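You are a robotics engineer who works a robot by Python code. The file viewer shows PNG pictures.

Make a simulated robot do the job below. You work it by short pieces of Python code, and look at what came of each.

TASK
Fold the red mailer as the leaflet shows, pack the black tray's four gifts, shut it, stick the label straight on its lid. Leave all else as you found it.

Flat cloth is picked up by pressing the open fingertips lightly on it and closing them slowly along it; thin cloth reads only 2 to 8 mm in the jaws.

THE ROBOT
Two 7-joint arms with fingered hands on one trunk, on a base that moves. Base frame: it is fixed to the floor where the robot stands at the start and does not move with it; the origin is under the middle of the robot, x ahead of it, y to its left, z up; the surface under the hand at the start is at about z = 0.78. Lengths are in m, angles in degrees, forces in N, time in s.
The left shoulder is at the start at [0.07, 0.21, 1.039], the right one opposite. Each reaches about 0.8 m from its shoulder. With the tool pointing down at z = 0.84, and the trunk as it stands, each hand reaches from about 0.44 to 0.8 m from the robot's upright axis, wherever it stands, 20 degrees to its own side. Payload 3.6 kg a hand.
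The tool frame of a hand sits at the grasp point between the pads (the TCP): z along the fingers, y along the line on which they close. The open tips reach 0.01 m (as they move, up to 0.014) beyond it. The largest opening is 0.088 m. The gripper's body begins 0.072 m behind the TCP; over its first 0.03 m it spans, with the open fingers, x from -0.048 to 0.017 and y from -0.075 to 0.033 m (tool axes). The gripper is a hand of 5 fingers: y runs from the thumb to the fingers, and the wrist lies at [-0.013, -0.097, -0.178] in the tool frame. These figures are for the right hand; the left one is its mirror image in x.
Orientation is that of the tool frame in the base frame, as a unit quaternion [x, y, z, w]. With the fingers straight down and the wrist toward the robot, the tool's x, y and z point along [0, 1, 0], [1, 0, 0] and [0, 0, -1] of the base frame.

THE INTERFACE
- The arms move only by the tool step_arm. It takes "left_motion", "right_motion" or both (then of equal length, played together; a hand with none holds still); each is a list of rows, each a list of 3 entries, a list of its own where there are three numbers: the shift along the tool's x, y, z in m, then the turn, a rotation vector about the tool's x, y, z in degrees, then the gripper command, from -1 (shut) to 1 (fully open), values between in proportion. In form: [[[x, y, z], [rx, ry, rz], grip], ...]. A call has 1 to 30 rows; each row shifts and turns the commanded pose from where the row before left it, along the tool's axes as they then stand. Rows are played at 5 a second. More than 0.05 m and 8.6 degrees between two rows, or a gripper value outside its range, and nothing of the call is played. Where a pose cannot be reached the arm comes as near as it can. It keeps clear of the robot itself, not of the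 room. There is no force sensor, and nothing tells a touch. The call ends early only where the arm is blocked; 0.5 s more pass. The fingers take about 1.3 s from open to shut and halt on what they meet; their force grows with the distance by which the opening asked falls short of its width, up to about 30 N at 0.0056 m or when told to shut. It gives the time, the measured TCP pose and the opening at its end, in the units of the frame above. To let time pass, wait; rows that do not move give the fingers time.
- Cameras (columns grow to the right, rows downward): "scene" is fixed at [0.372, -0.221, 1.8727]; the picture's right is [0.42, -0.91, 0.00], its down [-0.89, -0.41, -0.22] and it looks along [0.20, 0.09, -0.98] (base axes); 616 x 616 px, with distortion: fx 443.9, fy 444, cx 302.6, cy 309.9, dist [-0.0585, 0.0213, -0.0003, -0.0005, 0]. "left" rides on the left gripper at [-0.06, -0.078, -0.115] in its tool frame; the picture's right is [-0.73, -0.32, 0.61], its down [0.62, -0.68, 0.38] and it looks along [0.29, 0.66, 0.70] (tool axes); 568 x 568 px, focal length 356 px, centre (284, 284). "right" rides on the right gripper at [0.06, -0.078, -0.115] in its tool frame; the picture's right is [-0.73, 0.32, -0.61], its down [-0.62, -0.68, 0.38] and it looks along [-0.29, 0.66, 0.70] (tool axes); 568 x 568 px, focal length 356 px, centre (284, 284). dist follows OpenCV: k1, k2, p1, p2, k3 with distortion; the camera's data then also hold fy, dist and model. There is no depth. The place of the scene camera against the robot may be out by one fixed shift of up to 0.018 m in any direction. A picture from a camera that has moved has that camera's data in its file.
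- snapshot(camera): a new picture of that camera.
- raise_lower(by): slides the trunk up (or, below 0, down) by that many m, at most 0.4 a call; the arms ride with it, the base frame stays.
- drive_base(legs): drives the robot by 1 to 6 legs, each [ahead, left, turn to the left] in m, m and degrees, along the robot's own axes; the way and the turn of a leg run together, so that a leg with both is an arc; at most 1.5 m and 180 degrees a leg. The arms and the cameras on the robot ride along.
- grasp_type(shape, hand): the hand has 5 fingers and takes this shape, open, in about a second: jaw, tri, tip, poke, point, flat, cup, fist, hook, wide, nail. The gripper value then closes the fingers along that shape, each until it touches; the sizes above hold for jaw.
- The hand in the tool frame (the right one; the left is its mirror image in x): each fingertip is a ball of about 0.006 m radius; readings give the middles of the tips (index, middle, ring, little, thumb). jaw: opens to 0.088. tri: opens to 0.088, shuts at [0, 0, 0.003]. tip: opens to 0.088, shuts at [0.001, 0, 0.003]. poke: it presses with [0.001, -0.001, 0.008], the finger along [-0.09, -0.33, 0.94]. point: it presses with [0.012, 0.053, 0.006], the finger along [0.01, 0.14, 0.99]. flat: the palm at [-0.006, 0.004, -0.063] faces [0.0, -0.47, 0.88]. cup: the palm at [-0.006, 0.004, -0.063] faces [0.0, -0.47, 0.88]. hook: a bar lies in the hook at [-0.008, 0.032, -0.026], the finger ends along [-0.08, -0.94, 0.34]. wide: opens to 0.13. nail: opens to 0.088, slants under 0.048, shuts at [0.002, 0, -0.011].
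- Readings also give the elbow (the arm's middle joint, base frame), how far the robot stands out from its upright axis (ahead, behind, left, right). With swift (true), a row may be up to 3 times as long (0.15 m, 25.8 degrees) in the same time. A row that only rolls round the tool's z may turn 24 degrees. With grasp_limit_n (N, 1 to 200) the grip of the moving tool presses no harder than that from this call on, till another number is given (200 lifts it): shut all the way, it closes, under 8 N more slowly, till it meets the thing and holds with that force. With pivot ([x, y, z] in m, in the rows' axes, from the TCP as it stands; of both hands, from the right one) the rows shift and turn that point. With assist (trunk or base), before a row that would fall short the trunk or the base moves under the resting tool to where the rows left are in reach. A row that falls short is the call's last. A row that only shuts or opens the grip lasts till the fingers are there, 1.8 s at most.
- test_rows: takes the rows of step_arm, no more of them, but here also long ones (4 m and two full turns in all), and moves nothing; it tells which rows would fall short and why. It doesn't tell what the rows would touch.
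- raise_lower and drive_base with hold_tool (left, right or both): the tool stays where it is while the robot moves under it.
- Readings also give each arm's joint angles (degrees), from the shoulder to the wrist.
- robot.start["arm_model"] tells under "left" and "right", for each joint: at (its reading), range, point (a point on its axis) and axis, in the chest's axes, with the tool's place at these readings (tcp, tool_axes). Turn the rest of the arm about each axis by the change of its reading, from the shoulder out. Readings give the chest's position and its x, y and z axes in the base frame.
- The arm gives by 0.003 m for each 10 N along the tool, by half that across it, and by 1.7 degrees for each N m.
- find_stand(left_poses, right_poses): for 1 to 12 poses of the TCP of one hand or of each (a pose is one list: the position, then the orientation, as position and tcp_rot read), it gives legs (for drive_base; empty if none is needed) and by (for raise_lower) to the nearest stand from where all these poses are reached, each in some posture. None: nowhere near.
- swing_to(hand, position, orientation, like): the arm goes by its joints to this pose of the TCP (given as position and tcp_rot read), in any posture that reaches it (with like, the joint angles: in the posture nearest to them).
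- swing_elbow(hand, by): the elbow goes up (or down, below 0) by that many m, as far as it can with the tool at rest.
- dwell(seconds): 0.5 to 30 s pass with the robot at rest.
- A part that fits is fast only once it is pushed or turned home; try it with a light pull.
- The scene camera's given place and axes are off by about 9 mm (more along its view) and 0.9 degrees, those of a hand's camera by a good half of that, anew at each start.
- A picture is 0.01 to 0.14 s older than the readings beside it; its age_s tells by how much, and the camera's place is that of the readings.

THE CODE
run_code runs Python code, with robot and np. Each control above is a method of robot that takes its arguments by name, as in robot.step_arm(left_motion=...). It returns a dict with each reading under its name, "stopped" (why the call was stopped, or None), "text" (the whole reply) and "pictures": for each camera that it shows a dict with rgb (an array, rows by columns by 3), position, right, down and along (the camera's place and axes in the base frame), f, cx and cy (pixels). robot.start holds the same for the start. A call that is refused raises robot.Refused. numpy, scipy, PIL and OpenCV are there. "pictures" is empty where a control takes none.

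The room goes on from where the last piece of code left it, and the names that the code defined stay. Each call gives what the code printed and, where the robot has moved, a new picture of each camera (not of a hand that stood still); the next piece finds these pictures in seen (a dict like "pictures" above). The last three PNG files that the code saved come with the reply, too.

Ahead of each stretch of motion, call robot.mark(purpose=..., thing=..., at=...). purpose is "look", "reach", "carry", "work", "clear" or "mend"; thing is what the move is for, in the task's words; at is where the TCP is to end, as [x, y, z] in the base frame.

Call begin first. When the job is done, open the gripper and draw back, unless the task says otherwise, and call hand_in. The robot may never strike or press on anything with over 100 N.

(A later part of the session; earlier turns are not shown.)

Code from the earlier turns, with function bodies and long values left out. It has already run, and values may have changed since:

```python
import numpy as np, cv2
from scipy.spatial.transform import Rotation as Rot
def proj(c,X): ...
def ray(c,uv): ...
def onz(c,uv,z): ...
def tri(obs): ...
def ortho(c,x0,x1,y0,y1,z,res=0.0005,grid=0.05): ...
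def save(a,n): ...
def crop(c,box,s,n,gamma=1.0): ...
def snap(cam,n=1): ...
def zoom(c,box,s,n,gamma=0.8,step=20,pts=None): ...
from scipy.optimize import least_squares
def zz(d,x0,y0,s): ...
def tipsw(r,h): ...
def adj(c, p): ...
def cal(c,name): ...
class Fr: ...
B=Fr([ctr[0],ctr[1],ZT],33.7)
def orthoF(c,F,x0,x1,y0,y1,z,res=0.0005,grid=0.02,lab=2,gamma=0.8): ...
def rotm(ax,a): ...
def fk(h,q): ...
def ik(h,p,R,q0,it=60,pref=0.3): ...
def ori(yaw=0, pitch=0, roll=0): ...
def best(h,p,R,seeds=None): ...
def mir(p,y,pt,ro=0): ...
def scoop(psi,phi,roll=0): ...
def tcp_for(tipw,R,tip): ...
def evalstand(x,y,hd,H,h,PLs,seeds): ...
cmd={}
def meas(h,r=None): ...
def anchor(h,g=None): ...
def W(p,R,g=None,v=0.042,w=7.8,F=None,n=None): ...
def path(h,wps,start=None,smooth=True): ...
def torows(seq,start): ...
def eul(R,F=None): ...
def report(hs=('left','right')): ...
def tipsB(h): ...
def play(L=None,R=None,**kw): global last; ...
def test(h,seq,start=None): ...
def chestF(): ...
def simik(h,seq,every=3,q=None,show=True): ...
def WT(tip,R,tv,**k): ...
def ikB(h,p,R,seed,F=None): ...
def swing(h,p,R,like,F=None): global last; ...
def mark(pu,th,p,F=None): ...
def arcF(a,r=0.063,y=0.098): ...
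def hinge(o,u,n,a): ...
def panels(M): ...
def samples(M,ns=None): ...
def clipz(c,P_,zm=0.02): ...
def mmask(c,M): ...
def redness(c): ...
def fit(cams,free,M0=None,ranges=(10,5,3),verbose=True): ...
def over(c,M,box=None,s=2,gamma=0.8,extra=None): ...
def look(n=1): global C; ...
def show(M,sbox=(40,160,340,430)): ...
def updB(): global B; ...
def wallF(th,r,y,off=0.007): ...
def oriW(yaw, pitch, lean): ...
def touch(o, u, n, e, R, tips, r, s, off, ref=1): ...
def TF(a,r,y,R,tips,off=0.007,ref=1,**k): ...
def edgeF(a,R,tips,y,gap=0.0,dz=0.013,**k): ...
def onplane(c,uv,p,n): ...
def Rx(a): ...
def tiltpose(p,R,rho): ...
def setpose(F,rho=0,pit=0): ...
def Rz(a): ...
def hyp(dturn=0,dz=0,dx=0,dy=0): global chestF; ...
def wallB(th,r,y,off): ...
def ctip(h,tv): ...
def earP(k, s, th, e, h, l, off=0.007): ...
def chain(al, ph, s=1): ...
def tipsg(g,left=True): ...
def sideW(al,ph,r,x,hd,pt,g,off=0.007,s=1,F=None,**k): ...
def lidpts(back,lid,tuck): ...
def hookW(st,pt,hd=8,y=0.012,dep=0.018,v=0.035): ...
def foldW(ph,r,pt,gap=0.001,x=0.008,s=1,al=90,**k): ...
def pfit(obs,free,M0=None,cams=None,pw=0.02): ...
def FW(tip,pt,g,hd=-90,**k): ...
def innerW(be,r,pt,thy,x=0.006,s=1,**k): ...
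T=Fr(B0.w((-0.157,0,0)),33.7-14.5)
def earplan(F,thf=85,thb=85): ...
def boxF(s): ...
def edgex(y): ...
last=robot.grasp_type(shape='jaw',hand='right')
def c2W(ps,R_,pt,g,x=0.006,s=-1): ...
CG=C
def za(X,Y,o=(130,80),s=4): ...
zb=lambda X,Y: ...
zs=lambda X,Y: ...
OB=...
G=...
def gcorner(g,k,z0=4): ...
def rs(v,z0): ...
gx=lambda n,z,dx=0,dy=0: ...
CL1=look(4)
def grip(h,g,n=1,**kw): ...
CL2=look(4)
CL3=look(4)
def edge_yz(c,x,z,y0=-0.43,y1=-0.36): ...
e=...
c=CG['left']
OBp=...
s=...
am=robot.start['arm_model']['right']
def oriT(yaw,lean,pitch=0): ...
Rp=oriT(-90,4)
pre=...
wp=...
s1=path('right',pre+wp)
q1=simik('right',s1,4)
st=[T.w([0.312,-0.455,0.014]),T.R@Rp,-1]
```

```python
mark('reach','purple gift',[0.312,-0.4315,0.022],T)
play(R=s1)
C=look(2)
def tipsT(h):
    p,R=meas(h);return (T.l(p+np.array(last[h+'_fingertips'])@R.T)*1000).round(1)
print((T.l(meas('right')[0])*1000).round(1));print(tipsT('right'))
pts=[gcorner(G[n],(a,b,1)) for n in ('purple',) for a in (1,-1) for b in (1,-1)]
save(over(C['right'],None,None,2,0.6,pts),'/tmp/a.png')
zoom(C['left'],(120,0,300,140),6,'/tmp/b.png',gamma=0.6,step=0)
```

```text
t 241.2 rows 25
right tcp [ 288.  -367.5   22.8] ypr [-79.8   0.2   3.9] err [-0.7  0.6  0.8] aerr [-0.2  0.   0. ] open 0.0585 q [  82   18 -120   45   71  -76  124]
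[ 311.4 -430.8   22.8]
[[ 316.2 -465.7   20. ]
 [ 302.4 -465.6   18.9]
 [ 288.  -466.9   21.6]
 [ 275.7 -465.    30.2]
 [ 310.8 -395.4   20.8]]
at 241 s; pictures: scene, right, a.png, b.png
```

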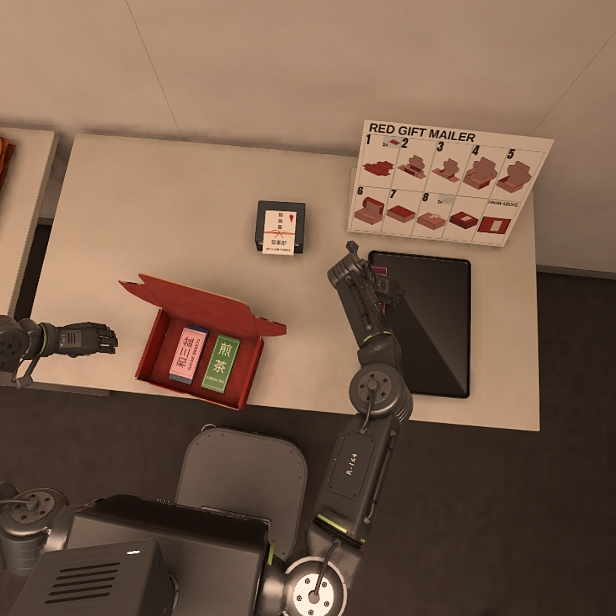

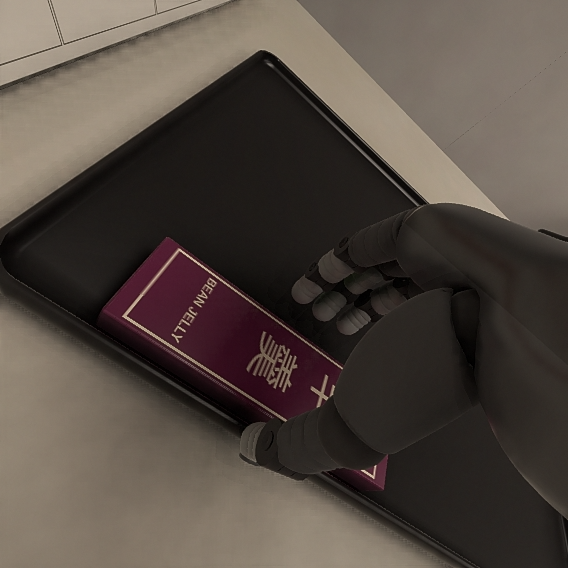

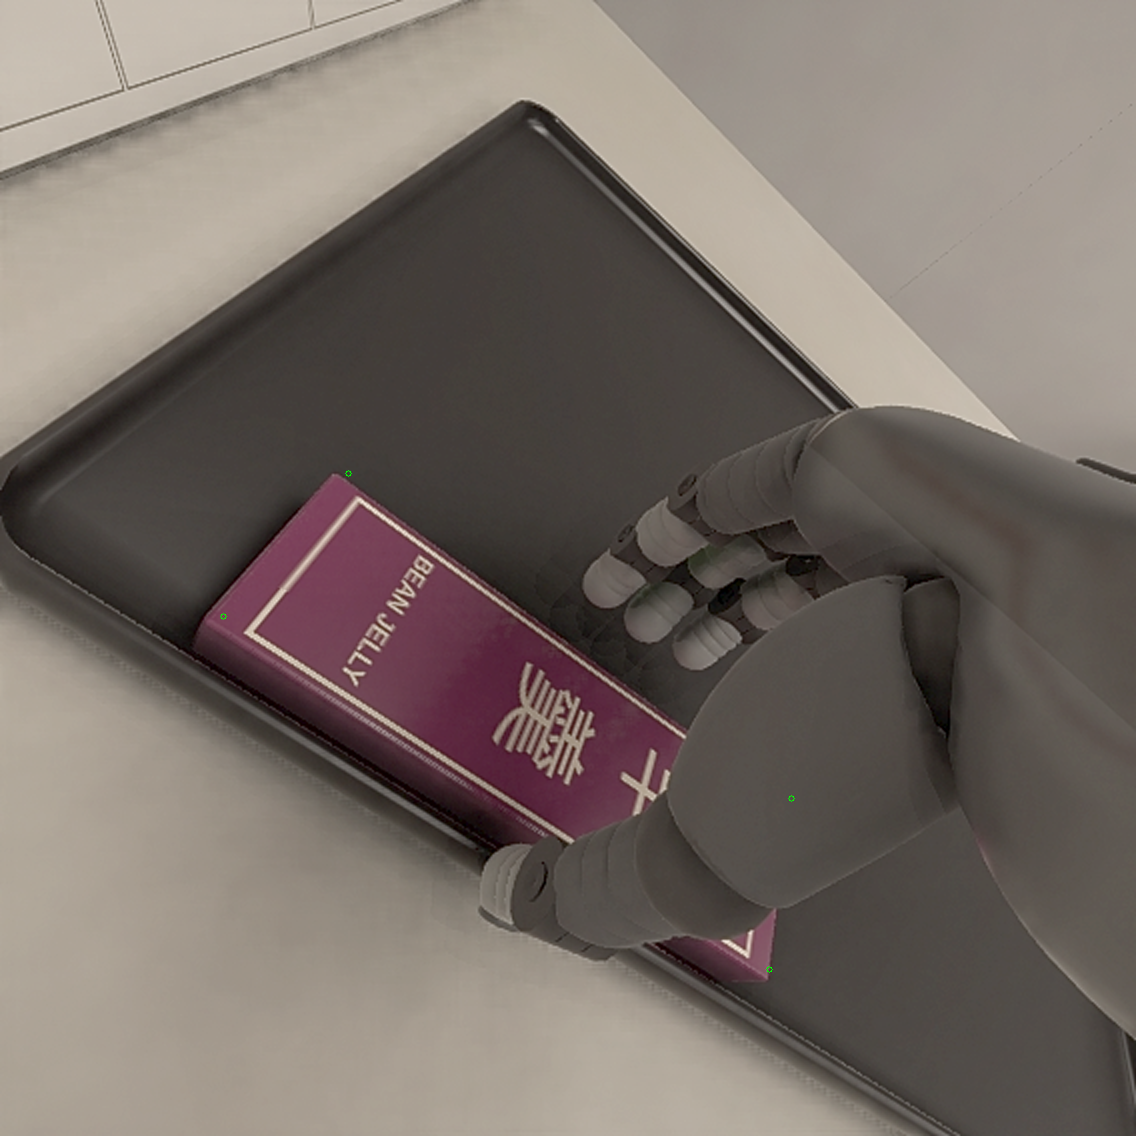

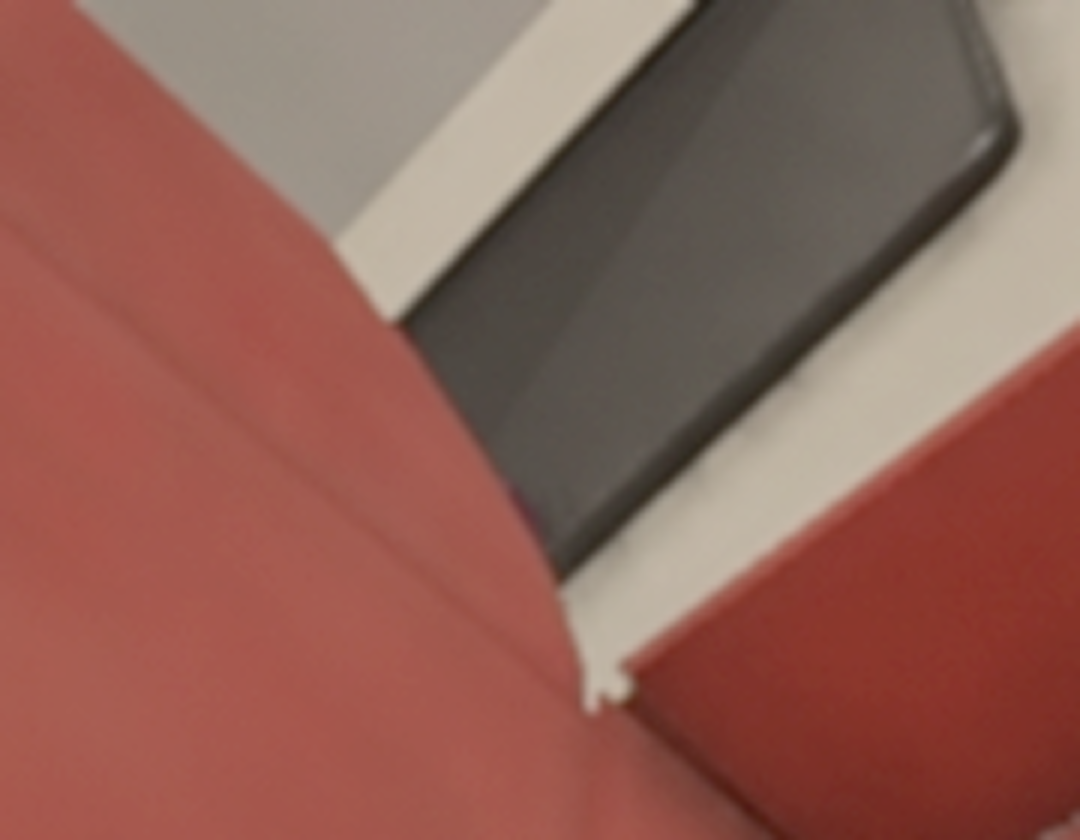

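```python
s1=path('right',[W([0.3135,-0.435,0.0195],Rp,F=T,n=1),W([0.3135,-0.451,0.0192],Rp,F=T,n=3),W([0.3135,-0.454,0.0135],Rp,F=T,n=2)])
mark('reach','purple gift',[0.3135,-0.454,0.0135],T)
play(R=s1)
print((T.l(meas('right')[0])*1000).round(1));print(tipsT('right'))
```

```text
t 242.8 rows 6
right tcp [ 293.2 -388.    14.3] ypr [-79.6   0.2   4. ] err [-0.9  2.   0.8] aerr [-0.2 -0.1  0.3] open 0.0586 q [  81   19 -119   41   71  -74  121]
[ 313.  -451.8   14.3]
[[ 317.9 -486.7   11.6]
 [ 304.1 -486.7   10.4]
 [ 289.7 -488.1   13.1]
 [ 277.3 -486.2   21.6]
 [ 312.2 -416.4   12.3]]
at 243 s; pictures: scene, right
```

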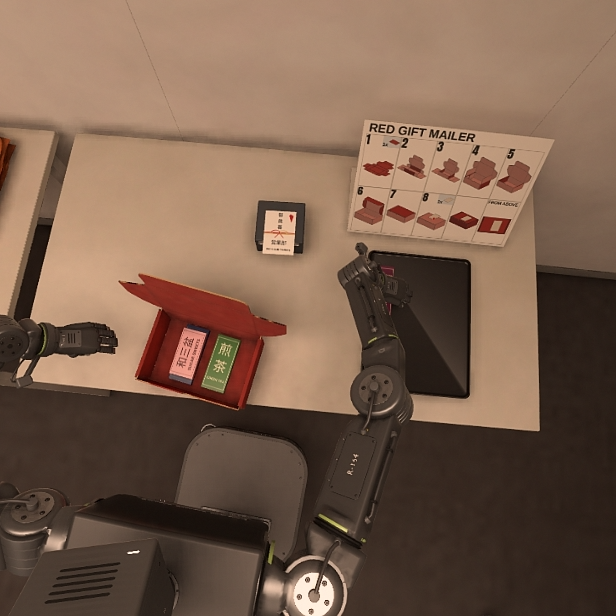

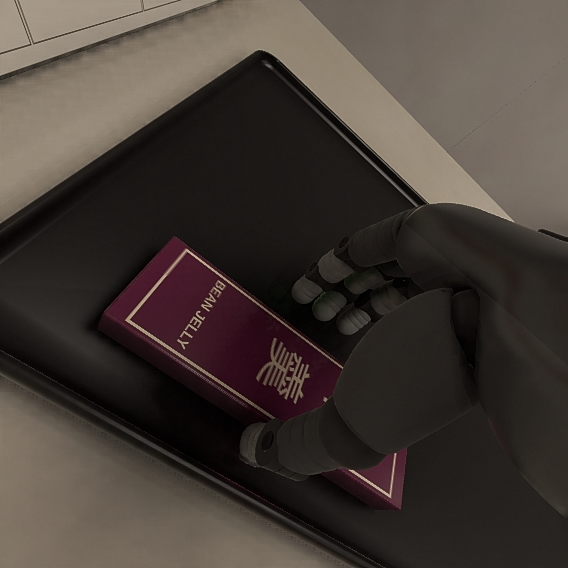

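```python
grip('right',-1,grasp_limit_n=12);print(tipsT('right'))
C=look(2)
zoom(C['right'],(80,200,440,540),3,'/tmp/a.png',gamma=0.5,step=20)
```

```text
t 245.1 rows 1
right tcp [ 293.4 -388.1   14.4] ypr [-79.7   0.2   4. ] err [-0.7  1.9  0.9] aerr [-0.2 -0.1  0.2] open 0.0314 q [  81   19 -119   41   71  -74  121]
[[ 317.4 -468.2   11.4]
 [ 302.8 -468.5   10.8]
 [ 289.8 -466.7   11.9]
 [ 277.6 -464.7   22.5]
 [ 314.1 -418.7   11.7]]
at 245 s; pictures: scene, right, a.png
```

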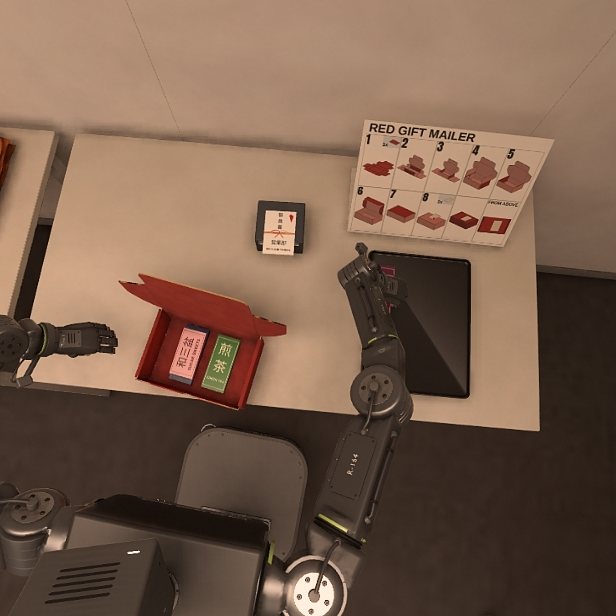

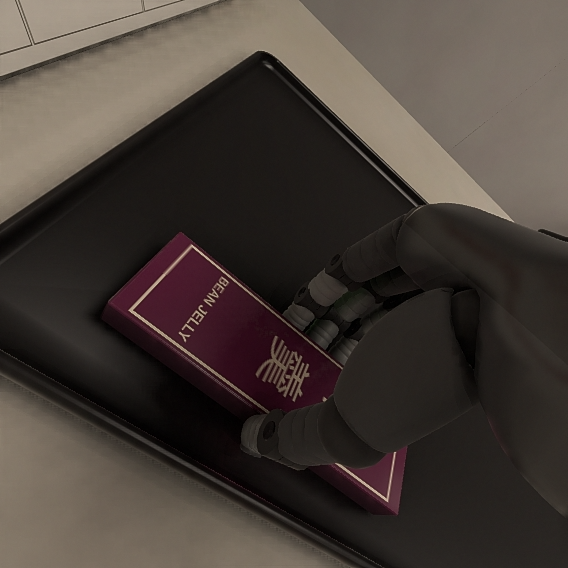

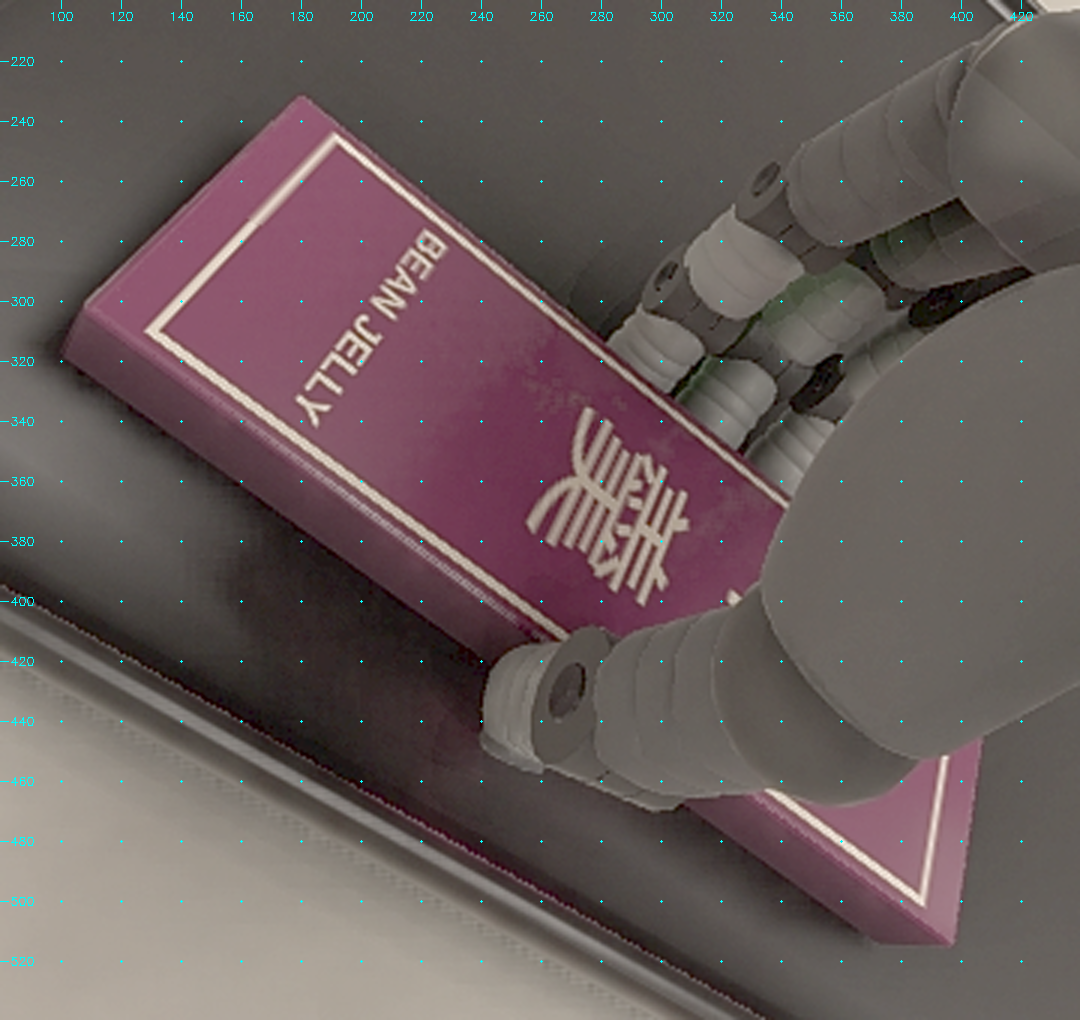

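```python
c=C['right'];p,R=meas('right')
cs=np.array([onz(c,uv,0.7825+0.017) for uv in [(180.3,231.5),(107.7,301.5),(397.5,513.5)]])
print((T.l(cs)*1000).round(1))
ctr=(cs[0]+cs[2])/2;ax=cs[1]-cs[2];ax/=np.linalg.norm(ax)
gin=R.T@(ctr-p);axin=R.T@ax;print(gin*1000,axin)
Rq=oriT(90.5,-4)
print(np.degrees(np.arctan2(*(Rq@axin)[[1,0]])),(Rq@axin)[2])
tgt=np.array([0.009,-0.0405,0])-(Rq@gin)*[1,1,0];tgt[2]=0.0255;print(tgt)
up=lambda z,dx=0,dy=0:[tgt[0]+dx,tgt[1]+dy,z]
s1=path('right',[W([0.306,-0.452,0.06],oriT(-84,4),F=T,v=0.025),W([0.14,-0.39,0.11],oriT(-5,0),F=T,w=8.4),W([-0.016,-0.215,0.126],ori(66,0),w=8.4),W(up(0.114,-0.012,-0.034),oriT(88,-3)),W(up(0.078,-0.004),Rq,v=0.03),W(up(0.048),Rq,v=0.025),W(tgt,Rq,v=0.014)])
for p_,R_,g in s1[8:]:
    cs=np.array([B.l(p_+R_@(gin+a*0.067*axin+[0,b*0.021,0.013])) for a in (1,-1) for b in (1,-1)])*1000
    i=cs[:,0].argmax();print((B.l(p_)*1000).round(),cs[i].round(),cs[:,1].min().round(),cs[:,0].min().round())
print(len(s1));simik('right',s1,100);print(test('right',s1[:30])['text'][:80])
```

```text
[[ 378.2 -469.3   17. ]
 [ 380.7 -428.    17. ]
 [ 245.7 -420.2   17. ]]
[-0.9519 -7.2245 -2.7017] [0.9957 0.06   0.0704]
177.05709778720555 -0.0007593194390152232
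[ 0.0078 -0.0333  0.0255]
[ 164. -368.  102.] [ 199. -309.   89.] -435.0 115.0
[ 142. -363.  106.] [ 168. -300.   91.] -432.0 102.0
[ 121. -359.  109.] [ 138. -293.   94.] -428.0 91.0
[ 102. -354.  112.] [ 122. -420.  106.] -427.0 67.0
[  80. -344.  115.] [ 110. -406.  109.] -419.0 37.0
[  57. -329.  118.] [  96. -385.  112.] -404.0 7.0
[  35. -309.  120.] [  81. -360.  115.] -383.0 -22.0
[  15. -287.  123.] [  68. -330.  117.] -358.0 -47.0
[  -1. -262.  125.] [  57. -297.  119.] -330.0 -67.0
[ -12. -236.  126.] [  51. -263.  120.] -299.0 -81.0
[ -16. -211.  126.] [  50. -228.  120.] -267.0 -86.0
[ -15. -172.  125.] [  53. -183.  118.] -223.0 -85.0
[ -11. -124.  121.] [  57. -127.  114.] -168.0 -81.0
[ -6. -81. 117.] [ 62. -77. 108.] -119.0 -74.0
[ -1. -52. 106.] [ 66. -44.  97.] -86.0 -68.0
[  3. -34.  81.] [ 71. -66.  71.] -66.0 -63.0
[  7. -33.  56.] [ 74. -65.  46.] -65.0 -60.0
[  8. -33.  37.] [ 75. -65.  27.] -65.0 -59.0
[  8. -33.  25.] [ 75. -65.  15.] -65.0 -59.0
27
0 [  85.   23. -119.   50.   70.  -76.  121.] e0.0 a0.0 m5 elb [   0. -407.  340.] wr [ 244. -301.  218.]
26 [ 67.  24. -94. 100.  77. -44. -10.] e0.0 a0.0 m36 elb [ -22. -411.  261.] wr [  34. -130.  202.]
min margin 3.3 bad 0
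right every row is in reach
right fingertips at the last pose, as now bent (base frame): [[0.391, 0.007, 0.804], [0.405, 0.009, 0.804], [0.418, 0.011, 0.805], [0.431, 0.01, 0.816], [0.402, -0.041, 0.805]]
every row is in reach
right fingertips at the last pose, as now bent (base frame
at 245 s; pictures: scene
```

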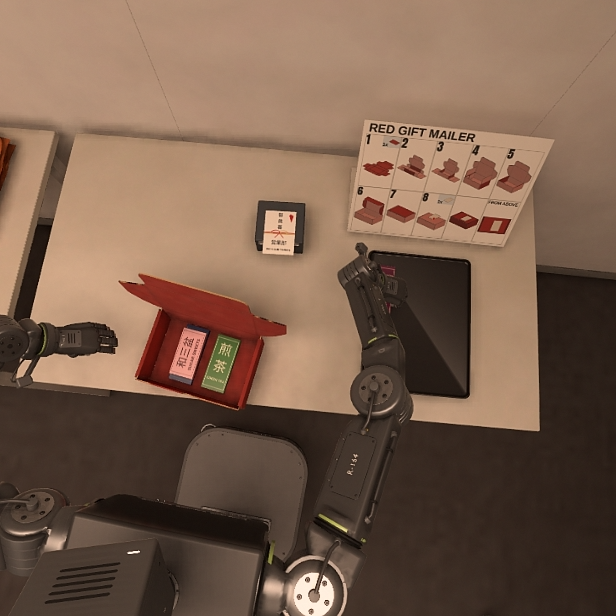

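```python
Rq=oriT(93.3,-4)
tgt=np.array([0.008,-0.042,0])-(Rq@gin)*[1,1,0];tgt[2]=0.0255
s1=path('right',[W([0.306,-0.452,0.06],oriT(-84,4),F=T,v=0.025),W([0.14,-0.39,0.11],oriT(-5,0),F=T,w=8.4),W([-0.016,-0.215,0.126],ori(66,0),w=8.4),W(up(0.114,-0.012,-0.034),oriT(90,-3)),W(up(0.078,-0.004),Rq,v=0.03),W(up(0.048),Rq,v=0.025),W(tgt,Rq,v=0.014)])
mark('carry','purple gift',tgt)
play(R=s1)
if not last['stopped'] and abs(B.l(meas('right')[0])[2]-0.0255)<0.004:
    mark('clear','purple gift',tgt)
    grip('right',0.45)
```

```text
t 251.1 rows 27
right tcp [  4.7 -32.4  26.3] ypr [93.4  0.1  4.1] err [-1.7  2.5  0.8] aerr [-0.1  0.1  0.1] open 0.0318 q [  85   19 -118  100   92  -26  -12]
t 252.7 rows 1
right tcp [  5.2 -32.5  25.8] ypr [93.3  0.1  4.1] err [-1.3  2.3  0.3] aerr [-0.1  0.1  0. ] open 0.0646 q [  85   19 -118  100   92  -26  -12]
at 253 s; pictures: scene, right
```

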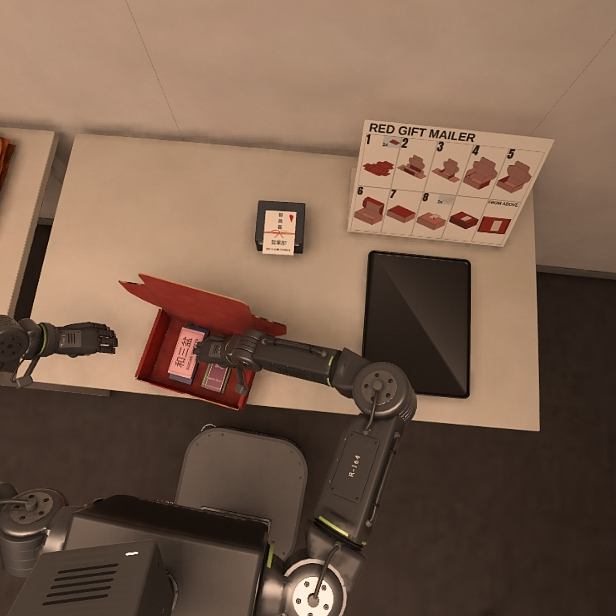

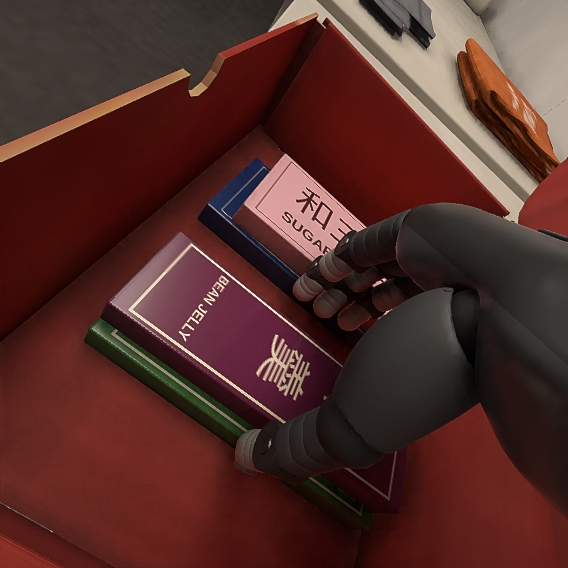

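```python
C=look(4)
M=fit({'scene':C['scene'],'left':C['left']},['x','y','yaw','front','back','lid','tuck','dL','dR'],ranges=(5,3,2))
M['y']-=1.0;updB()
print(lidpts(M['back'],M['lid'],M['tuck']))
def lidF(back,e):
    H=np.array([0.082+0.076*np.cos(np.radians(back)),0,0.0005+0.076*np.sin(np.radians(back))])
    u=np.array([-np.cos(np.radians(e)),0,np.sin(np.radians(e))]);n=np.array([-u[2],0,u[0]])
    return H,u,n
def flapP(sg,back,e,th,psi=0,beta=40,u0=0.115,d0=0.045,off=0):
    H,u,n=lidF(back,e);yv=np.array([0,sg,0.]);t=np.radians(th);b=np.radians(beta)
    d=yv*np.cos(t)+n*np.sin(t);m=-n*np.cos(t)+yv*np.sin(t)
    z=-(u*np.cos(b)+d*np.sin(b));R=np.stack([np.cross(m,z),m,z],1)
    p=H+yv*0.1145+u*u0+d*d0-z*off
    return p,R@Rot.from_euler('x',-psi,degrees=True).as_matrix()
e0=180-M['back']-M['lid'];print('e0',e0)
p,R=flapP(-1,90,90,90,-10);print(p,R@[-0.013,-0.097,-0.178])
def tuckP(back,e,tt,s,y):
    H,u,n=lidF(back,e);t=np.radians(tt);return H+0.160*u+s*(u*np.cos(t)+n*np.sin(t))+[0,y,0]
wl=[W([-0.02,0.15,0.26],ori(-35,15),g=0.1),W([0.045,0.06,0.335],ori(-5,22)),W(tuckP(M['back'],e0,M['tuck'],0.10,0.03)+[-0.008,0,0],ori(0,22)),W(tuckP(M['back'],e0,M['tuck'],0.048,0.03),ori(0,22),v=0.025)]
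wl2=[W(tuckP(M['back'],e0,t,0.048,0.03),ori(0,22+(t-6)*0.63)) for t in (25,45,65,85,105)]
sL=path('left',wl+wl2);qL=simik('left',sL,3);print(len(sL),test('left',sL)['text'][:200])
```

```text
{'x': -72.8, 'y': -36.2, 'yaw': -24.6, 'front': 88.3, 'back': 83.7, 'lid': -0.0, 'tuck': 5.5, 'dL': 1.9, 'dR': -1.2} n [336, 172] mad 0.47
[[0.0903 0.0765]
 [0.1077 0.2356]
 [0.1086 0.3046]]
e0 96.25296529931644
[ 0.037  -0.1145  0.1915] [-0.1335  0.0646  0.1388]
0 [ 39.  98. -50. 127. 117. -45. -47.] e0.0 a0.0 m17 elb [-361.  383.  408.] wr [-93. 286. 343.]
3 [ 41. 105. -42. 138. 105. -31. -10.] e0.0 a0.0 m6 elb [-385.  376.  440.] wr [-125.  247.  402.]
6 [ 56.  73. -32. 144.  63. -74.  49.] e13.1 a2.1 m0 elb [-259.  374.  342.] wr [-118.  146.  460.]
9 [113.  51. -97. 133.  50. -76.  83.] e0.0 a0.0 m4 elb [-157.  316.  461.] wr [-54.  42. 463.]
12 [ 112.   51. -112.  140.   26.  -76.   98.] e0.0 a0.0 m4 elb [-154.  317.  449.] wr [-75.  43. 386.]
15 [ 46.  54. -68. 144. -25. -81.  78.] e23.5 a3.4 m0 elb [-203.  322.  247.] wr [-115.   46.  286.]
18 [ 24.  51. -67. 135. -73. -69.  96.] e0.0 a0.0 m8 elb [-259.  308.  190.] wr [-135.   43.  185.]
19 [ 17.  48. -63. 128. -88. -67. 104.] e0.0 a0.0 m14 elb [-274.  294.  170.] wr [-126.   43.  149.]
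min margin 0.0 bad 6
left left hand would fall short: row 7, 8, 13, 14, 15, 16, 17, 18, 19, 20 (row 7: joint 4 at its end (1 is at the shoulder); short by 0.035 m and 8.0 degrees; another posture of the arm reaches the last pose; with assist the robot looks for a place from which the rows are in reach)
left fingertips at the last pose, as now bent (base frame): [[0.447, 0.06, 1.035], [0.445, 0.074, 1.036], [0.439, 0.087, 1.037], [0.427, 0.099, 1.04], [0.439, 0.064, 0.984]]
20 left hand would fall short: row 7, 8, 13, 14, 15, 16, 17, 18, 19, 20 (row 7: joint 4 at its end (1 is at the shoulder); short by 0.035 m and 8.0 degrees; another posture of the arm reaches the last po
at 253 s; pictures: scene
```

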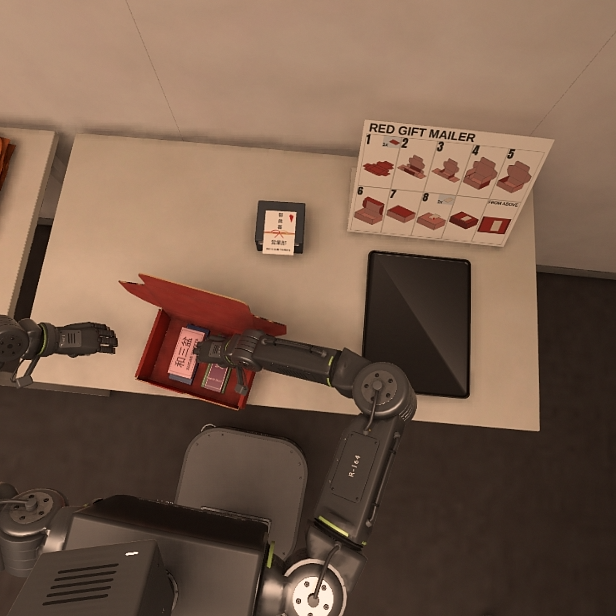

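```python
bk=M['back']
def Wf(sg,back,e,th,psi=0,g=None,off=0,beta=40,u0=0.115,d0=0.045,**kw):
    p,R=flapP(sg,back,e,th,psi,beta,u0,d0,off);return W(p,R,g=g,**kw)
def segs(sg):
    return {'flap':[Wf(sg,bk,e0,0,5,off=0.055),Wf(sg,bk,e0,0,5)],
      'fold':[Wf(sg,bk,e0-t*0.07,t,5-15*t/92) for t in (15,30,45,60,75,92)],
      'down':[Wf(sg,bk+(90-e)*0.1,e,92,-10) for e in (80,70,60,50)],
      'out':[Wf(sg,88,50,92,-10,off=0.05)]}
SL={'tuckin':wl,'tuck':wl2,'tuckout':[W(tuckP(bk,e0,105,0.048,0.05)+[-0.05,0,0.01],ori(0,70)),W([0.02,0.22,0.26],flapP(1,bk,e0,0,5)[1])]};SL.update(segs(1))
SL['stop']=[W([-0.04,0.2,0.16],ori(-45,20)),W([0.11,0.17,0.12],ori(-70,0)),W([0.10,0.04,0.055],ori(-80,0))]
SR={'exit':[W([0.0,-0.04,0.11],ori(90,0)),W([-0.02,-0.2,0.17],ori(50,0)),W([0.03,-0.24,0.25],flapP(-1,bk,e0,0,5)[1])]};SR.update(segs(-1))
SR['V']=[W([-0.1,-0.15,0.22],ori(0,50)),W([-0.08,0,0.21],ori(0,40)),W([-0.05,0,0.14],ori(0,40)),W([-0.05,0,0.085],ori(0,20))]
def evalseq(h,S,q=None,verbose=True):
    cp,cR=chestF();q=np.array(last[h+'_joint angles']) if q is None else q;st=cmd[h];out=[]
    for k,w in S.items():
        s=path(h,w,start=st);st=list(s[-1]);mm=999;bad=0
        for p,R,g in s:
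            q,e,a,mg,Ps=ik(h,cR.T@(p-cp),cR.T@R,q,it=16);mm=min(mm,mg);bad+=(e>0.002 or a>1)
        out.append('%s m%d b%d'%(k,mm,bad)+(' '+str(q.round().astype(int)) if verbose else ''))
    return out
for st in [(-4,0,-0.09,0.08),(-4,0,-0.13,0.08),(-4,-0.06,-0.13,0.08),(-4,0.05,-0.11,0.08)]:
    hyp(*st);print(st);print('  L',evalseq('left',SL,verbose=False));print('  R',evalseq('right',SR,verbose=False))
hyp()
```

```text
(-4, 0, -0.09, 0.08)
  L ['tuckin m4 b0', 'tuck m0 b1', 'tuckout m0 b0', 'flap m18 b0', 'fold m0 b3', 'down m0 b3', 'out m8 b0', 'stop m0 b6']
  R ['exit m20 b0', 'flap m33 b0', 'fold m0 b4', 'down m0 b3', 'out m12 b0', 'V m0 b9']
(-4, 0, -0.13, 0.08)
  L ['tuckin m6 b0', 'tuck m0 b0', 'tuckout m8 b0', 'flap m21 b0', 'fold m0 b2', 'down m0 b3', 'out m13 b0', 'stop m2 b0']
  R ['exit m29 b0', 'flap m39 b0', 'fold m0 b4', 'down m0 b3', 'out m11 b0', 'V m0 b4']
(-4, -0.06, -0.13, 0.08)
  L ['tuckin m8 b0', 'tuck m0 b0', 'tuckout m6 b0', 'flap m14 b0', 'fold m0 b2', 'down m0 b4', 'out m5 b0', 'stop m0 b6']
  R ['exit m30 b0', 'flap m34 b0', 'fold m0 b3', 'down m0 b4', 'out m7 b0', 'V m0 b8']
(-4, 0.05, -0.11, 0.08)
  L ['tuckin m4 b0', 'tuck m0 b0', 'tuckout m8 b0', 'flap m27 b0', 'fold m0 b3', 'down m0 b2', 'out m19 b0', 'stop m15 b0']
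  R ['exit m26 b0', 'flap m39 b0', 'fold m0 b4', 'down m0 b2', 'out m12 b0', 'V m0 b0']
at 253 s; pictures: none, as the robot has not moved
```

```python
hyp(-4,0.03,-0.12,0.08)
for h,S in (('left',SL),('right',SR)):
    q=np.array(last[h+'_joint angles']);st=cmd[h]
    for k,w in S.items():
        s=path(h,w,start=st);st=list(s[-1]);print(h,k,len(s))
        q=simik(h,s,3 if k in('fold','down','tuck') else 100,q=q)
hyp()
```

```text
left tuckin 12
0 [ 44.  70. -47. 111.  94. -57. -29.] e0.0 a0.0 m24 elb [-350.  424.  332.] wr [-93. 286. 343.]
11 [ 96.  35. -97. 105.  35. -69.  83.] e0.0 a0.0 m12 elb [-183.  301.  434.] wr [-48.  43. 412.]
min margin 5.6 bad 0
left tuck 8
0 [  96.   37. -101.  111.   23.  -71.   91.] e0.0 a0.0 m10 elb [-188.  309.  431.] wr [-75.  43. 388.]
3 [ 75.  40. -96. 120. -19. -80.  98.] e0.0 a0.0 m0 elb [-204.  321.  343.] wr [-129.   43.  295.]
6 [ 41.  35. -75. 109. -67. -70. 102.] e0.0 a0.0 m10 elb [-268.  301.  216.] wr [-135.   43.  185.]
7 [ 34.  32. -69. 101. -83. -68. 110.] e0.0 a0.0 m13 elb [-285.  285.  190.] wr [-126.   43.  149.]
min margin 0.5 bad 0
left tuckout 13
0 [ 28.  36. -64. 114. -74. -65.  98.] e0.0 a0.0 m16 elb [-314.  306.  185.] wr [-167.   53.  179.]
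12 [ 47.  71. -41. 103.  94. -51.  38.] e0.0 a0.0 m29 elb [-353.  429.  348.] wr [-78. 338. 393.]
min margin 8.9 bad 0
left flap 5
0 [ 53.  62. -43.  94.  90. -55.  36.] e0.0 a0.0 m25 elb [-312.  408.  330.] wr [-36. 330. 389.]
4 [ 53.  51. -51.  85.  82. -48.  37.] e0.0 a0.0 m32 elb [-272.  371.  299.] wr [  5. 278. 323.]
min margin 25.2 bad 0
left fold 11
0 [ 53.  54. -53.  93.  71. -47.  54.] e0.0 a0.0 m34 elb [-283.  381.  304.] wr [-16. 262. 326.]
3 [ 50.  56. -54. 109.  40. -60.  98.] e0.0 a0.0 m21 elb [-293.  386.  300.] wr [-66. 203. 331.]
6 [ 64.  53. -74. 117.  28. -80. 134.] e0.0 a0.0 m1 elb [-260.  373.  328.] wr [-91. 134. 331.]
9 [  99.   38. -116.  115.   43.  -81.  172.] e24.6 a9.2 m0 elb [-195.  318.  439.] wr [-93.  66. 330.]
10 [  98.   35. -114.  114.   46.  -81.  172.] e48.1 a18.6 m0 elb [-184.  302.  435.] wr [-94.  44. 330.]
min margin 0.0 bad 2
left down 6
0 [  84.   40. -103.  122.   29.  -81.  172.] e85.8 a27.4 m0 elb [-198.  322.  379.] wr [-135.   45.  313.]
3 [ -2.   2. -22. 123. -50. -72. 126.] e0.0 a0.0 m9 elb [-432.  140.  102.] wr [-184.   44.  224.]
5 [-13.  -0. -20. 118. -68. -52. 147.] e0.0 a0.0 m22 elb [-487.  130.  105.] wr [-213.   44.  158.]
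min margin 0.0 bad 2
left out 2
0 [-18.  -1. -20. 123. -70. -51. 147.] e0.0 a0.0 m21 elb [-514.  124.  110.] wr [-238.   43.  162.]
1 [-23.  -2. -21. 127. -73. -50. 147.] e0.0 a0.0 m17 elb [-540.  121.  118.] wr [-262.   43.  167.]
min margin 17.4 bad 0
left stop 29
0 [-23.   3. -19. 128. -68. -46. 143.] e0.0 a0.0 m15 elb [-543.  145.  118.] wr [-266.   65.  165.]
28 [ 75.  21. -98.  48. -55.  53. 108.] e0.0 a0.0 m27 elb [-163.  234.  329.] wr [ 96. 138. 233.]
min margin 12.8 bad 0
right exit 16
0 [  80.   20. -104.   75.  116.  -43.  -51.] e0.0 a0.0 m37 elb [-144. -352.  351.] wr [  25. -135.  251.]
15 [ 82.  68. -85. 113.  76. -39.  69.] e0.0 a0.0 m30 elb [-290. -549.  392.] wr [ -68. -358.  383.]
min margin 28.3 bad 0
right flap 4
0 [ 81.  60. -85. 102.  78. -39.  65.] e0.0 a0.0 m41 elb [-252. -524.  387.] wr [ -23. -342.  379.]
3 [ 76.  47. -86.  94.  66. -36.  74.] e0.0 a0.0 m45 elb [-208. -477.  356.] wr [   5. -278.  323.]
min margin 41.5 bad 0
right fold 11
0 [ 74.  47. -84. 100.  52. -42.  92.] e0.0 a0.0 m38 elb [-211. -479.  351.] wr [ -16. -262.  326.]
3 [ 71.  43. -82. 111.  32. -68. 124.] e0.0 a0.0 m12 elb [-201. -463.  337.] wr [ -66. -203.  331.]
6 [  97.   30. -113.  112.   40.  -81.  166.] e0.0 a0.0 m0 elb [-155. -401.  434.] wr [ -91. -134.  332.]
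9 [ 100.   16. -115.  107.   52.  -81.  172.] e52.0 a22.6 m0 elb [-136. -333.  449.] wr [-101.  -68.  331.]
10 [ 101.   12. -116.  104.   57.  -81.  172.] e63.5 a30.3 m0 elb [-134. -311.  454.] wr [-102.  -48.  330.]
min margin 0.0 bad 4
right down 6
0 [  86.   18. -104.  116.   35.  -81.  172.] e131.3 a44.6 m0 elb [-136. -339.  383.] wr [-161.  -55.  316.]
3 [ -2. -16. -33. 110. -72. -74. 132.] e0.0 a0.0 m6 elb [-423. -177.  120.] wr [-185.  -44.  224.]
5 [ -7. -11. -35. 105. -86. -65. 156.] e0.0 a0.0 m12 elb [-453. -204.  112.] wr [-213.  -44.  158.]
min margin 0.0 bad 2
right out 2
0 [-12. -10. -37. 109. -88. -66. 155.] e0.0 a0.0 m12 elb [-476. -207.  113.] wr [-238.  -43.  162.]
1 [-16. -10. -39. 112. -90. -66. 155.] e0.0 a0.0 m13 elb [-498. -209.  117.] wr [-262.  -43.  167.]
min margin 12.6 bad 0
right V 25
0 [-17.  -8. -39. 116. -90. -65. 148.] e0.0 a0.0 m15 elb [-503. -219.  115.] wr [-268.  -55.  174.]
24 [  2. -12. -42. 107. -44. -71.  38.] e0.0 a0.0 m10 elb [-407. -194.  116.] wr [-202.  -13.  219.]
min margin 0.0 bad 1
at 253 s; pictures: none, as the robot has not moved
```

```python
def segs(sg,beta=55,psi=-12,piv=12):
    return {'flap':[Wf(sg,bk,e0,0,8,off=0.055,beta=beta),Wf(sg,bk,e0,0,8,beta=beta)],
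      'fold':[Wf(sg,bk,e0-t*0.10,t,8+(psi-8)*t/92,beta=beta) for t in (15,30,45,60,75,92)],
      'down':[Wf(sg,bk+(90-e)*0.1,e,92,psi,beta=beta-piv*(87-e)/37) for e in (80,70,60,50)],
      'out':[Wf(sg,88,50,92,psi,off=0.05,beta=beta-piv)]}
def mk(beta,psi):
    SL={'tuckin':wl,'tuck':wl2,'tuckout':[W(tuckP(bk,e0,105,0.048,0.05)+[-0.05,0,0.01],ori(0,70)),W([0.02,0.24,0.26],flapP(1,bk,e0,0,5,beta)[1])]};SL.update(segs(1,beta,psi))
    SR={'exit':[W([0.0,-0.04,0.11],ori(90,0)),W([-0.02,-0.2,0.17],ori(50,0)),W([0.03,-0.25,0.24],flapP(-1,bk,e0,0,5,beta)[1])]};SR.update(segs(-1,beta,psi))
    return SL,SR
for beta,psi in ((55,-12),(62,-16)):
  SL,SR=mk(beta,psi)
  for st in [(-4,0.0,-0.13,0.08),(-4,0.08,-0.13,0.08),(-4,0.12,-0.10,0.08),(-4,0.06,-0.17,0.08)]:
    hyp(*st);print(beta,psi,st);print('  L',evalseq('left',SL,verbose=False));print('  R',evalseq('right',SR,verbose=False))
hyp()
```

```text
55 -12 (-4, 0.0, -0.13, 0.08)
  L ['tuckin m6 b0', 'tuck m0 b0', 'tuckout m8 b0', 'flap m31 b0', 'fold m0 b3', 'down m0 b0', 'out m14 b0']
  R ['exit m30 b0', 'flap m44 b0', 'fold m0 b5', 'down m0 b0', 'out m13 b0']
55 -12 (-4, 0.08, -0.13, 0.08)
  L ['tuckin m5 b0', 'tuck m7 b0', 'tuckout m16 b0', 'flap m40 b0', 'fold m4 b0', 'down m9 b0', 'out m7 b0']
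  R ['exit m33 b0', 'flap m48 b0', 'fold m3 b0', 'down m1 b0', 'out m2 b0']
55 -12 (-4, 0.12, -0.1, 0.08)
  L ['tuckin m2 b0', 'tuck m6 b0', 'tuckout m15 b0', 'flap m32 b0', 'fold m12 b0', 'down m0 b1', 'out m0 b2']
  R ['exit m30 b0', 'flap m44 b0', 'fold m6 b0', 'down m0 b1', 'out m0 b2']
55 -12 (-4, 0.06, -0.17, 0.08)
  L ['tuckin m8 b0', 'tuck m13 b0', 'tuckout m19 b0', 'flap m37 b0', 'fold m1 b0', 'down m11 b0', 'out m16 b0']
  R ['exit m29 b0', 'flap m56 b0', 'fold m1 b0', 'down m5 b0', 'out m6 b0']
62 -16 (-4, 0.0, -0.13, 0.08)
  L ['tuckin m6 b0', 'tuck m0 b0', 'tuckout m9 b0', 'flap m35 b0', 'fold m1 b0', 'down m12 b0', 'out m15 b0']
  R ['exit m30 b0', 'flap m45 b0', 'fold m1 b0', 'down m8 b0', 'out m7 b0']
62 -16 (-4, 0.08, -0.13, 0.08)
  L ['tuckin m5 b0', 'tuck m7 b0', 'tuckout m17 b0', 'flap m31 b0', 'fold m16 b0', 'down m0 b1', 'out m0 b2']
  R ['exit m34 b0', 'flap m50 b0', 'fold m9 b0', 'down m0 b1', 'out m0 b2']
62 -16 (-4, 0.12, -0.1, 0.08)
  L ['tuckin m2 b0', 'tuck m6 b0', 'tuckout m16 b0', 'flap m25 b0', 'fold m23 b0', 'down m0 b1', 'out m0 b2']
  R ['exit m30 b0', 'flap m37 b0', 'fold m0 b2', 'down m15 b0', 'out m17 b0']
62 -16 (-4, 0.06, -0.17, 0.08)
  L ['tuckin m8 b0', 'tuck m13 b0', 'tuckout m19 b0', 'flap m34 b0', 'fold m13 b0', 'down m0 b1', 'out m0 b2']
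  R ['exit m29 b0', 'flap m51 b0', 'fold m9 b0', 'down m0 b1', 'out m0 b2']
at 253 s; pictures: none, as the robot has not moved
```

```python
def mk(beta,psi,piv):
    SL={'tuckin':wl,'tuck':wl2,'tuckout':[W(tuckP(bk,e0,105,0.048,0.05)+[-0.05,0,0.01],ori(0,70)),W([0.02,0.24,0.26],flapP(1,bk,e0,0,5,beta)[1])]};SL.update(segs(1,beta,psi,piv))
    SL['stop']=[W([-0.04,0.2,0.16],ori(-45,20)),W([0.11,0.17,0.12],ori(-60,0)),W([0.10,0.04,0.055],ori(-60,0))]
    SR={'exit':[W([-0.02,-0.2,0.17],ori(50,0)),W([0.03,-0.25,0.24],flapP(-1,bk,e0,0,5,beta)[1])]};SR.update(segs(-1,beta,psi,piv))
    SR['V']=[W([-0.1,-0.15,0.22],ori(0,50)),W([-0.08,0,0.21],ori(0,40)),W([-0.05,0,0.14],ori(0,40)),W([-0.05,0,0.085],ori(0,20))]
    return SL,SR
for beta,psi,piv in ((58,-15,20),):
  SL,SR=mk(beta,psi,piv)
  for st in [(-4,0.09,-0.14,0.08),(-4,0.09,-0.17,0.08),(-4,0.07,-0.16,0.07),(-4,0.12,-0.15,0.08)]:
    hyp(*st);print(beta,psi,st);print('  L',evalseq('left',SL,verbose=False));print('  R',evalseq('right',SR,verbose=False))
hyp(-4,0.09,-0.155,0.075)
for h,S in (('left',SL),('right',SR)):
    for x in evalseq(h,S): print(h,x)
cp,cR=chestF();print((B.l(cp)*1000).round(),np.degrees(np.arctan2(*(B.R.T@cR)[[1,0],0])))
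hyp()
```

```text
58 -15 (-4, 0.09, -0.14, 0.08)
  L ['tuckin m6 b0', 'tuck m10 b0', 'tuckout m18 b0', 'flap m33 b0', 'fold m11 b0', 'down m16 b0', 'out m16 b0', 'stop m20 b0']
  R ['exit m36 b0', 'flap m53 b0', 'fold m8 b0', 'down m9 b0', 'out m9 b0', 'V m10 b0']
58 -15 (-4, 0.09, -0.17, 0.08)
  L ['tuckin m8 b0', 'tuck m15 b0', 'tuckout m20 b0', 'flap m35 b0', 'fold m12 b0', 'down m17 b0', 'out m16 b0', 'stop m0 b5']
  R ['exit m33 b0', 'flap m54 b0', 'fold m9 b0', 'down m8 b0', 'out m9 b0', 'V m14 b0']
58 -15 (-4, 0.07, -0.16, 0.07)
  L ['tuckin m8 b0', 'tuck m13 b0', 'tuckout m19 b0', 'flap m35 b0', 'fold m8 b0', 'down m15 b0', 'out m19 b0', 'stop m22 b0']
  R ['exit m35 b0', 'flap m55 b0', 'fold m6 b0', 'down m9 b0', 'out m13 b0', 'V m10 b0']
58 -15 (-4, 0.12, -0.15, 0.08)
  L ['tuckin m7 b0', 'tuck m14 b0', 'tuckout m11 b0', 'flap m19 b0', 'fold m14 b0', 'down m13 b0', 'out m14 b0', 'stop m9 b0']
  R ['exit m37 b0', 'flap m54 b0', 'fold m9 b0', 'down m2 b0', 'out m3 b0', 'V m10 b0']
left tuckin m7 b0 [ 72  32 -76  95  22 -67  68]
left tuck m13 b0 [ 32  26 -67  83 -93 -65 124]
left tuckout m19 b0 [ 54  69 -63  83 134 -38   5]
left flap m34 b0 [ 50  45 -55  65 117 -34   8]
left fold m11 b0 [ 11   4 -19 107 -36 -69 123]
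left down m17 b0 [-11  -6 -10 105 -68 -35 148]
left out m16 b0 [-20  -6 -11 115 -69 -34 147]
left stop m20 b0 [ 67  13 -93  30 -59  44 116]
right exit m36 b0 [ 64  63 -81  98 105 -17  40]
right flap m56 b0 [ 66  41 -88  78  85 -10  60]
right fold m8 b0 [ 13 -15 -27  94 -58 -72 131]
right down m8 b0 [ -3 -10 -31  92 -83 -57 163]
right out m9 b0 [-11  -8 -36 101 -85 -60 162]
right V m12 b0 [ 10  -8 -45  92 -41 -65  52]
[-543.  -77.  470.] 1.26551427947507
at 253 s; pictures: none, as the robot has not moved
```

```python
mark('clear','purple gift',B.l(meas('right')[0])+[0,0,0.09])
last=robot.raise_lower(by=0.09);anchor('left');anchor('right');report();print(last['stopped'])
if B.l(meas('right')[0])[2]>0.105:
    mark('reach','lid of the red mailer',B.l(meas('right')[0])+[-0.145,0.04,0])
    last=robot.drive_base(legs=[[-0.145,0.08,-4]]);print(last['stopped']);anchor('left');anchor('right');report()
    print(last['robot x, y, heading'],last['chest position'])
C=look(2)
```

```text
left tcp [-47.7 195.6 230.1] ypr [-65.2  -0.2   0.1] err [0. 0. 0.] aerr [0. 0. 0.] open 0.0392 q [ 40  93 -53 123 114 -51 -52]
right tcp [  7.9 -35.8 114.1] ypr [93.2 -0.   4.1] err [0. 0. 0.] aerr [0. 0. 0.] open 0.0644 q [  86   18 -118   99   93  -25  -12]
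None
None
left tcp [-174.8  243.5  232.3] ypr [-69.5  -0.2   0.1] err [0. 0. 0.] aerr [0. 0. 0.] open 0.0392 q [ 40  93 -53 123 114 -51 -52]
right tcp [-138.4    7.9  117.1] ypr [89.1  0.1  4. ] err [0. 0. 0.] aerr [0. 0. 0.] open 0.0644 q [  86   18 -118  100   93  -25  -12]
[-0.1314, -0.1235, 10.2] [-0.1334, -0.1227, 1.2511]
at 256 s; pictures: scene, right, left
```

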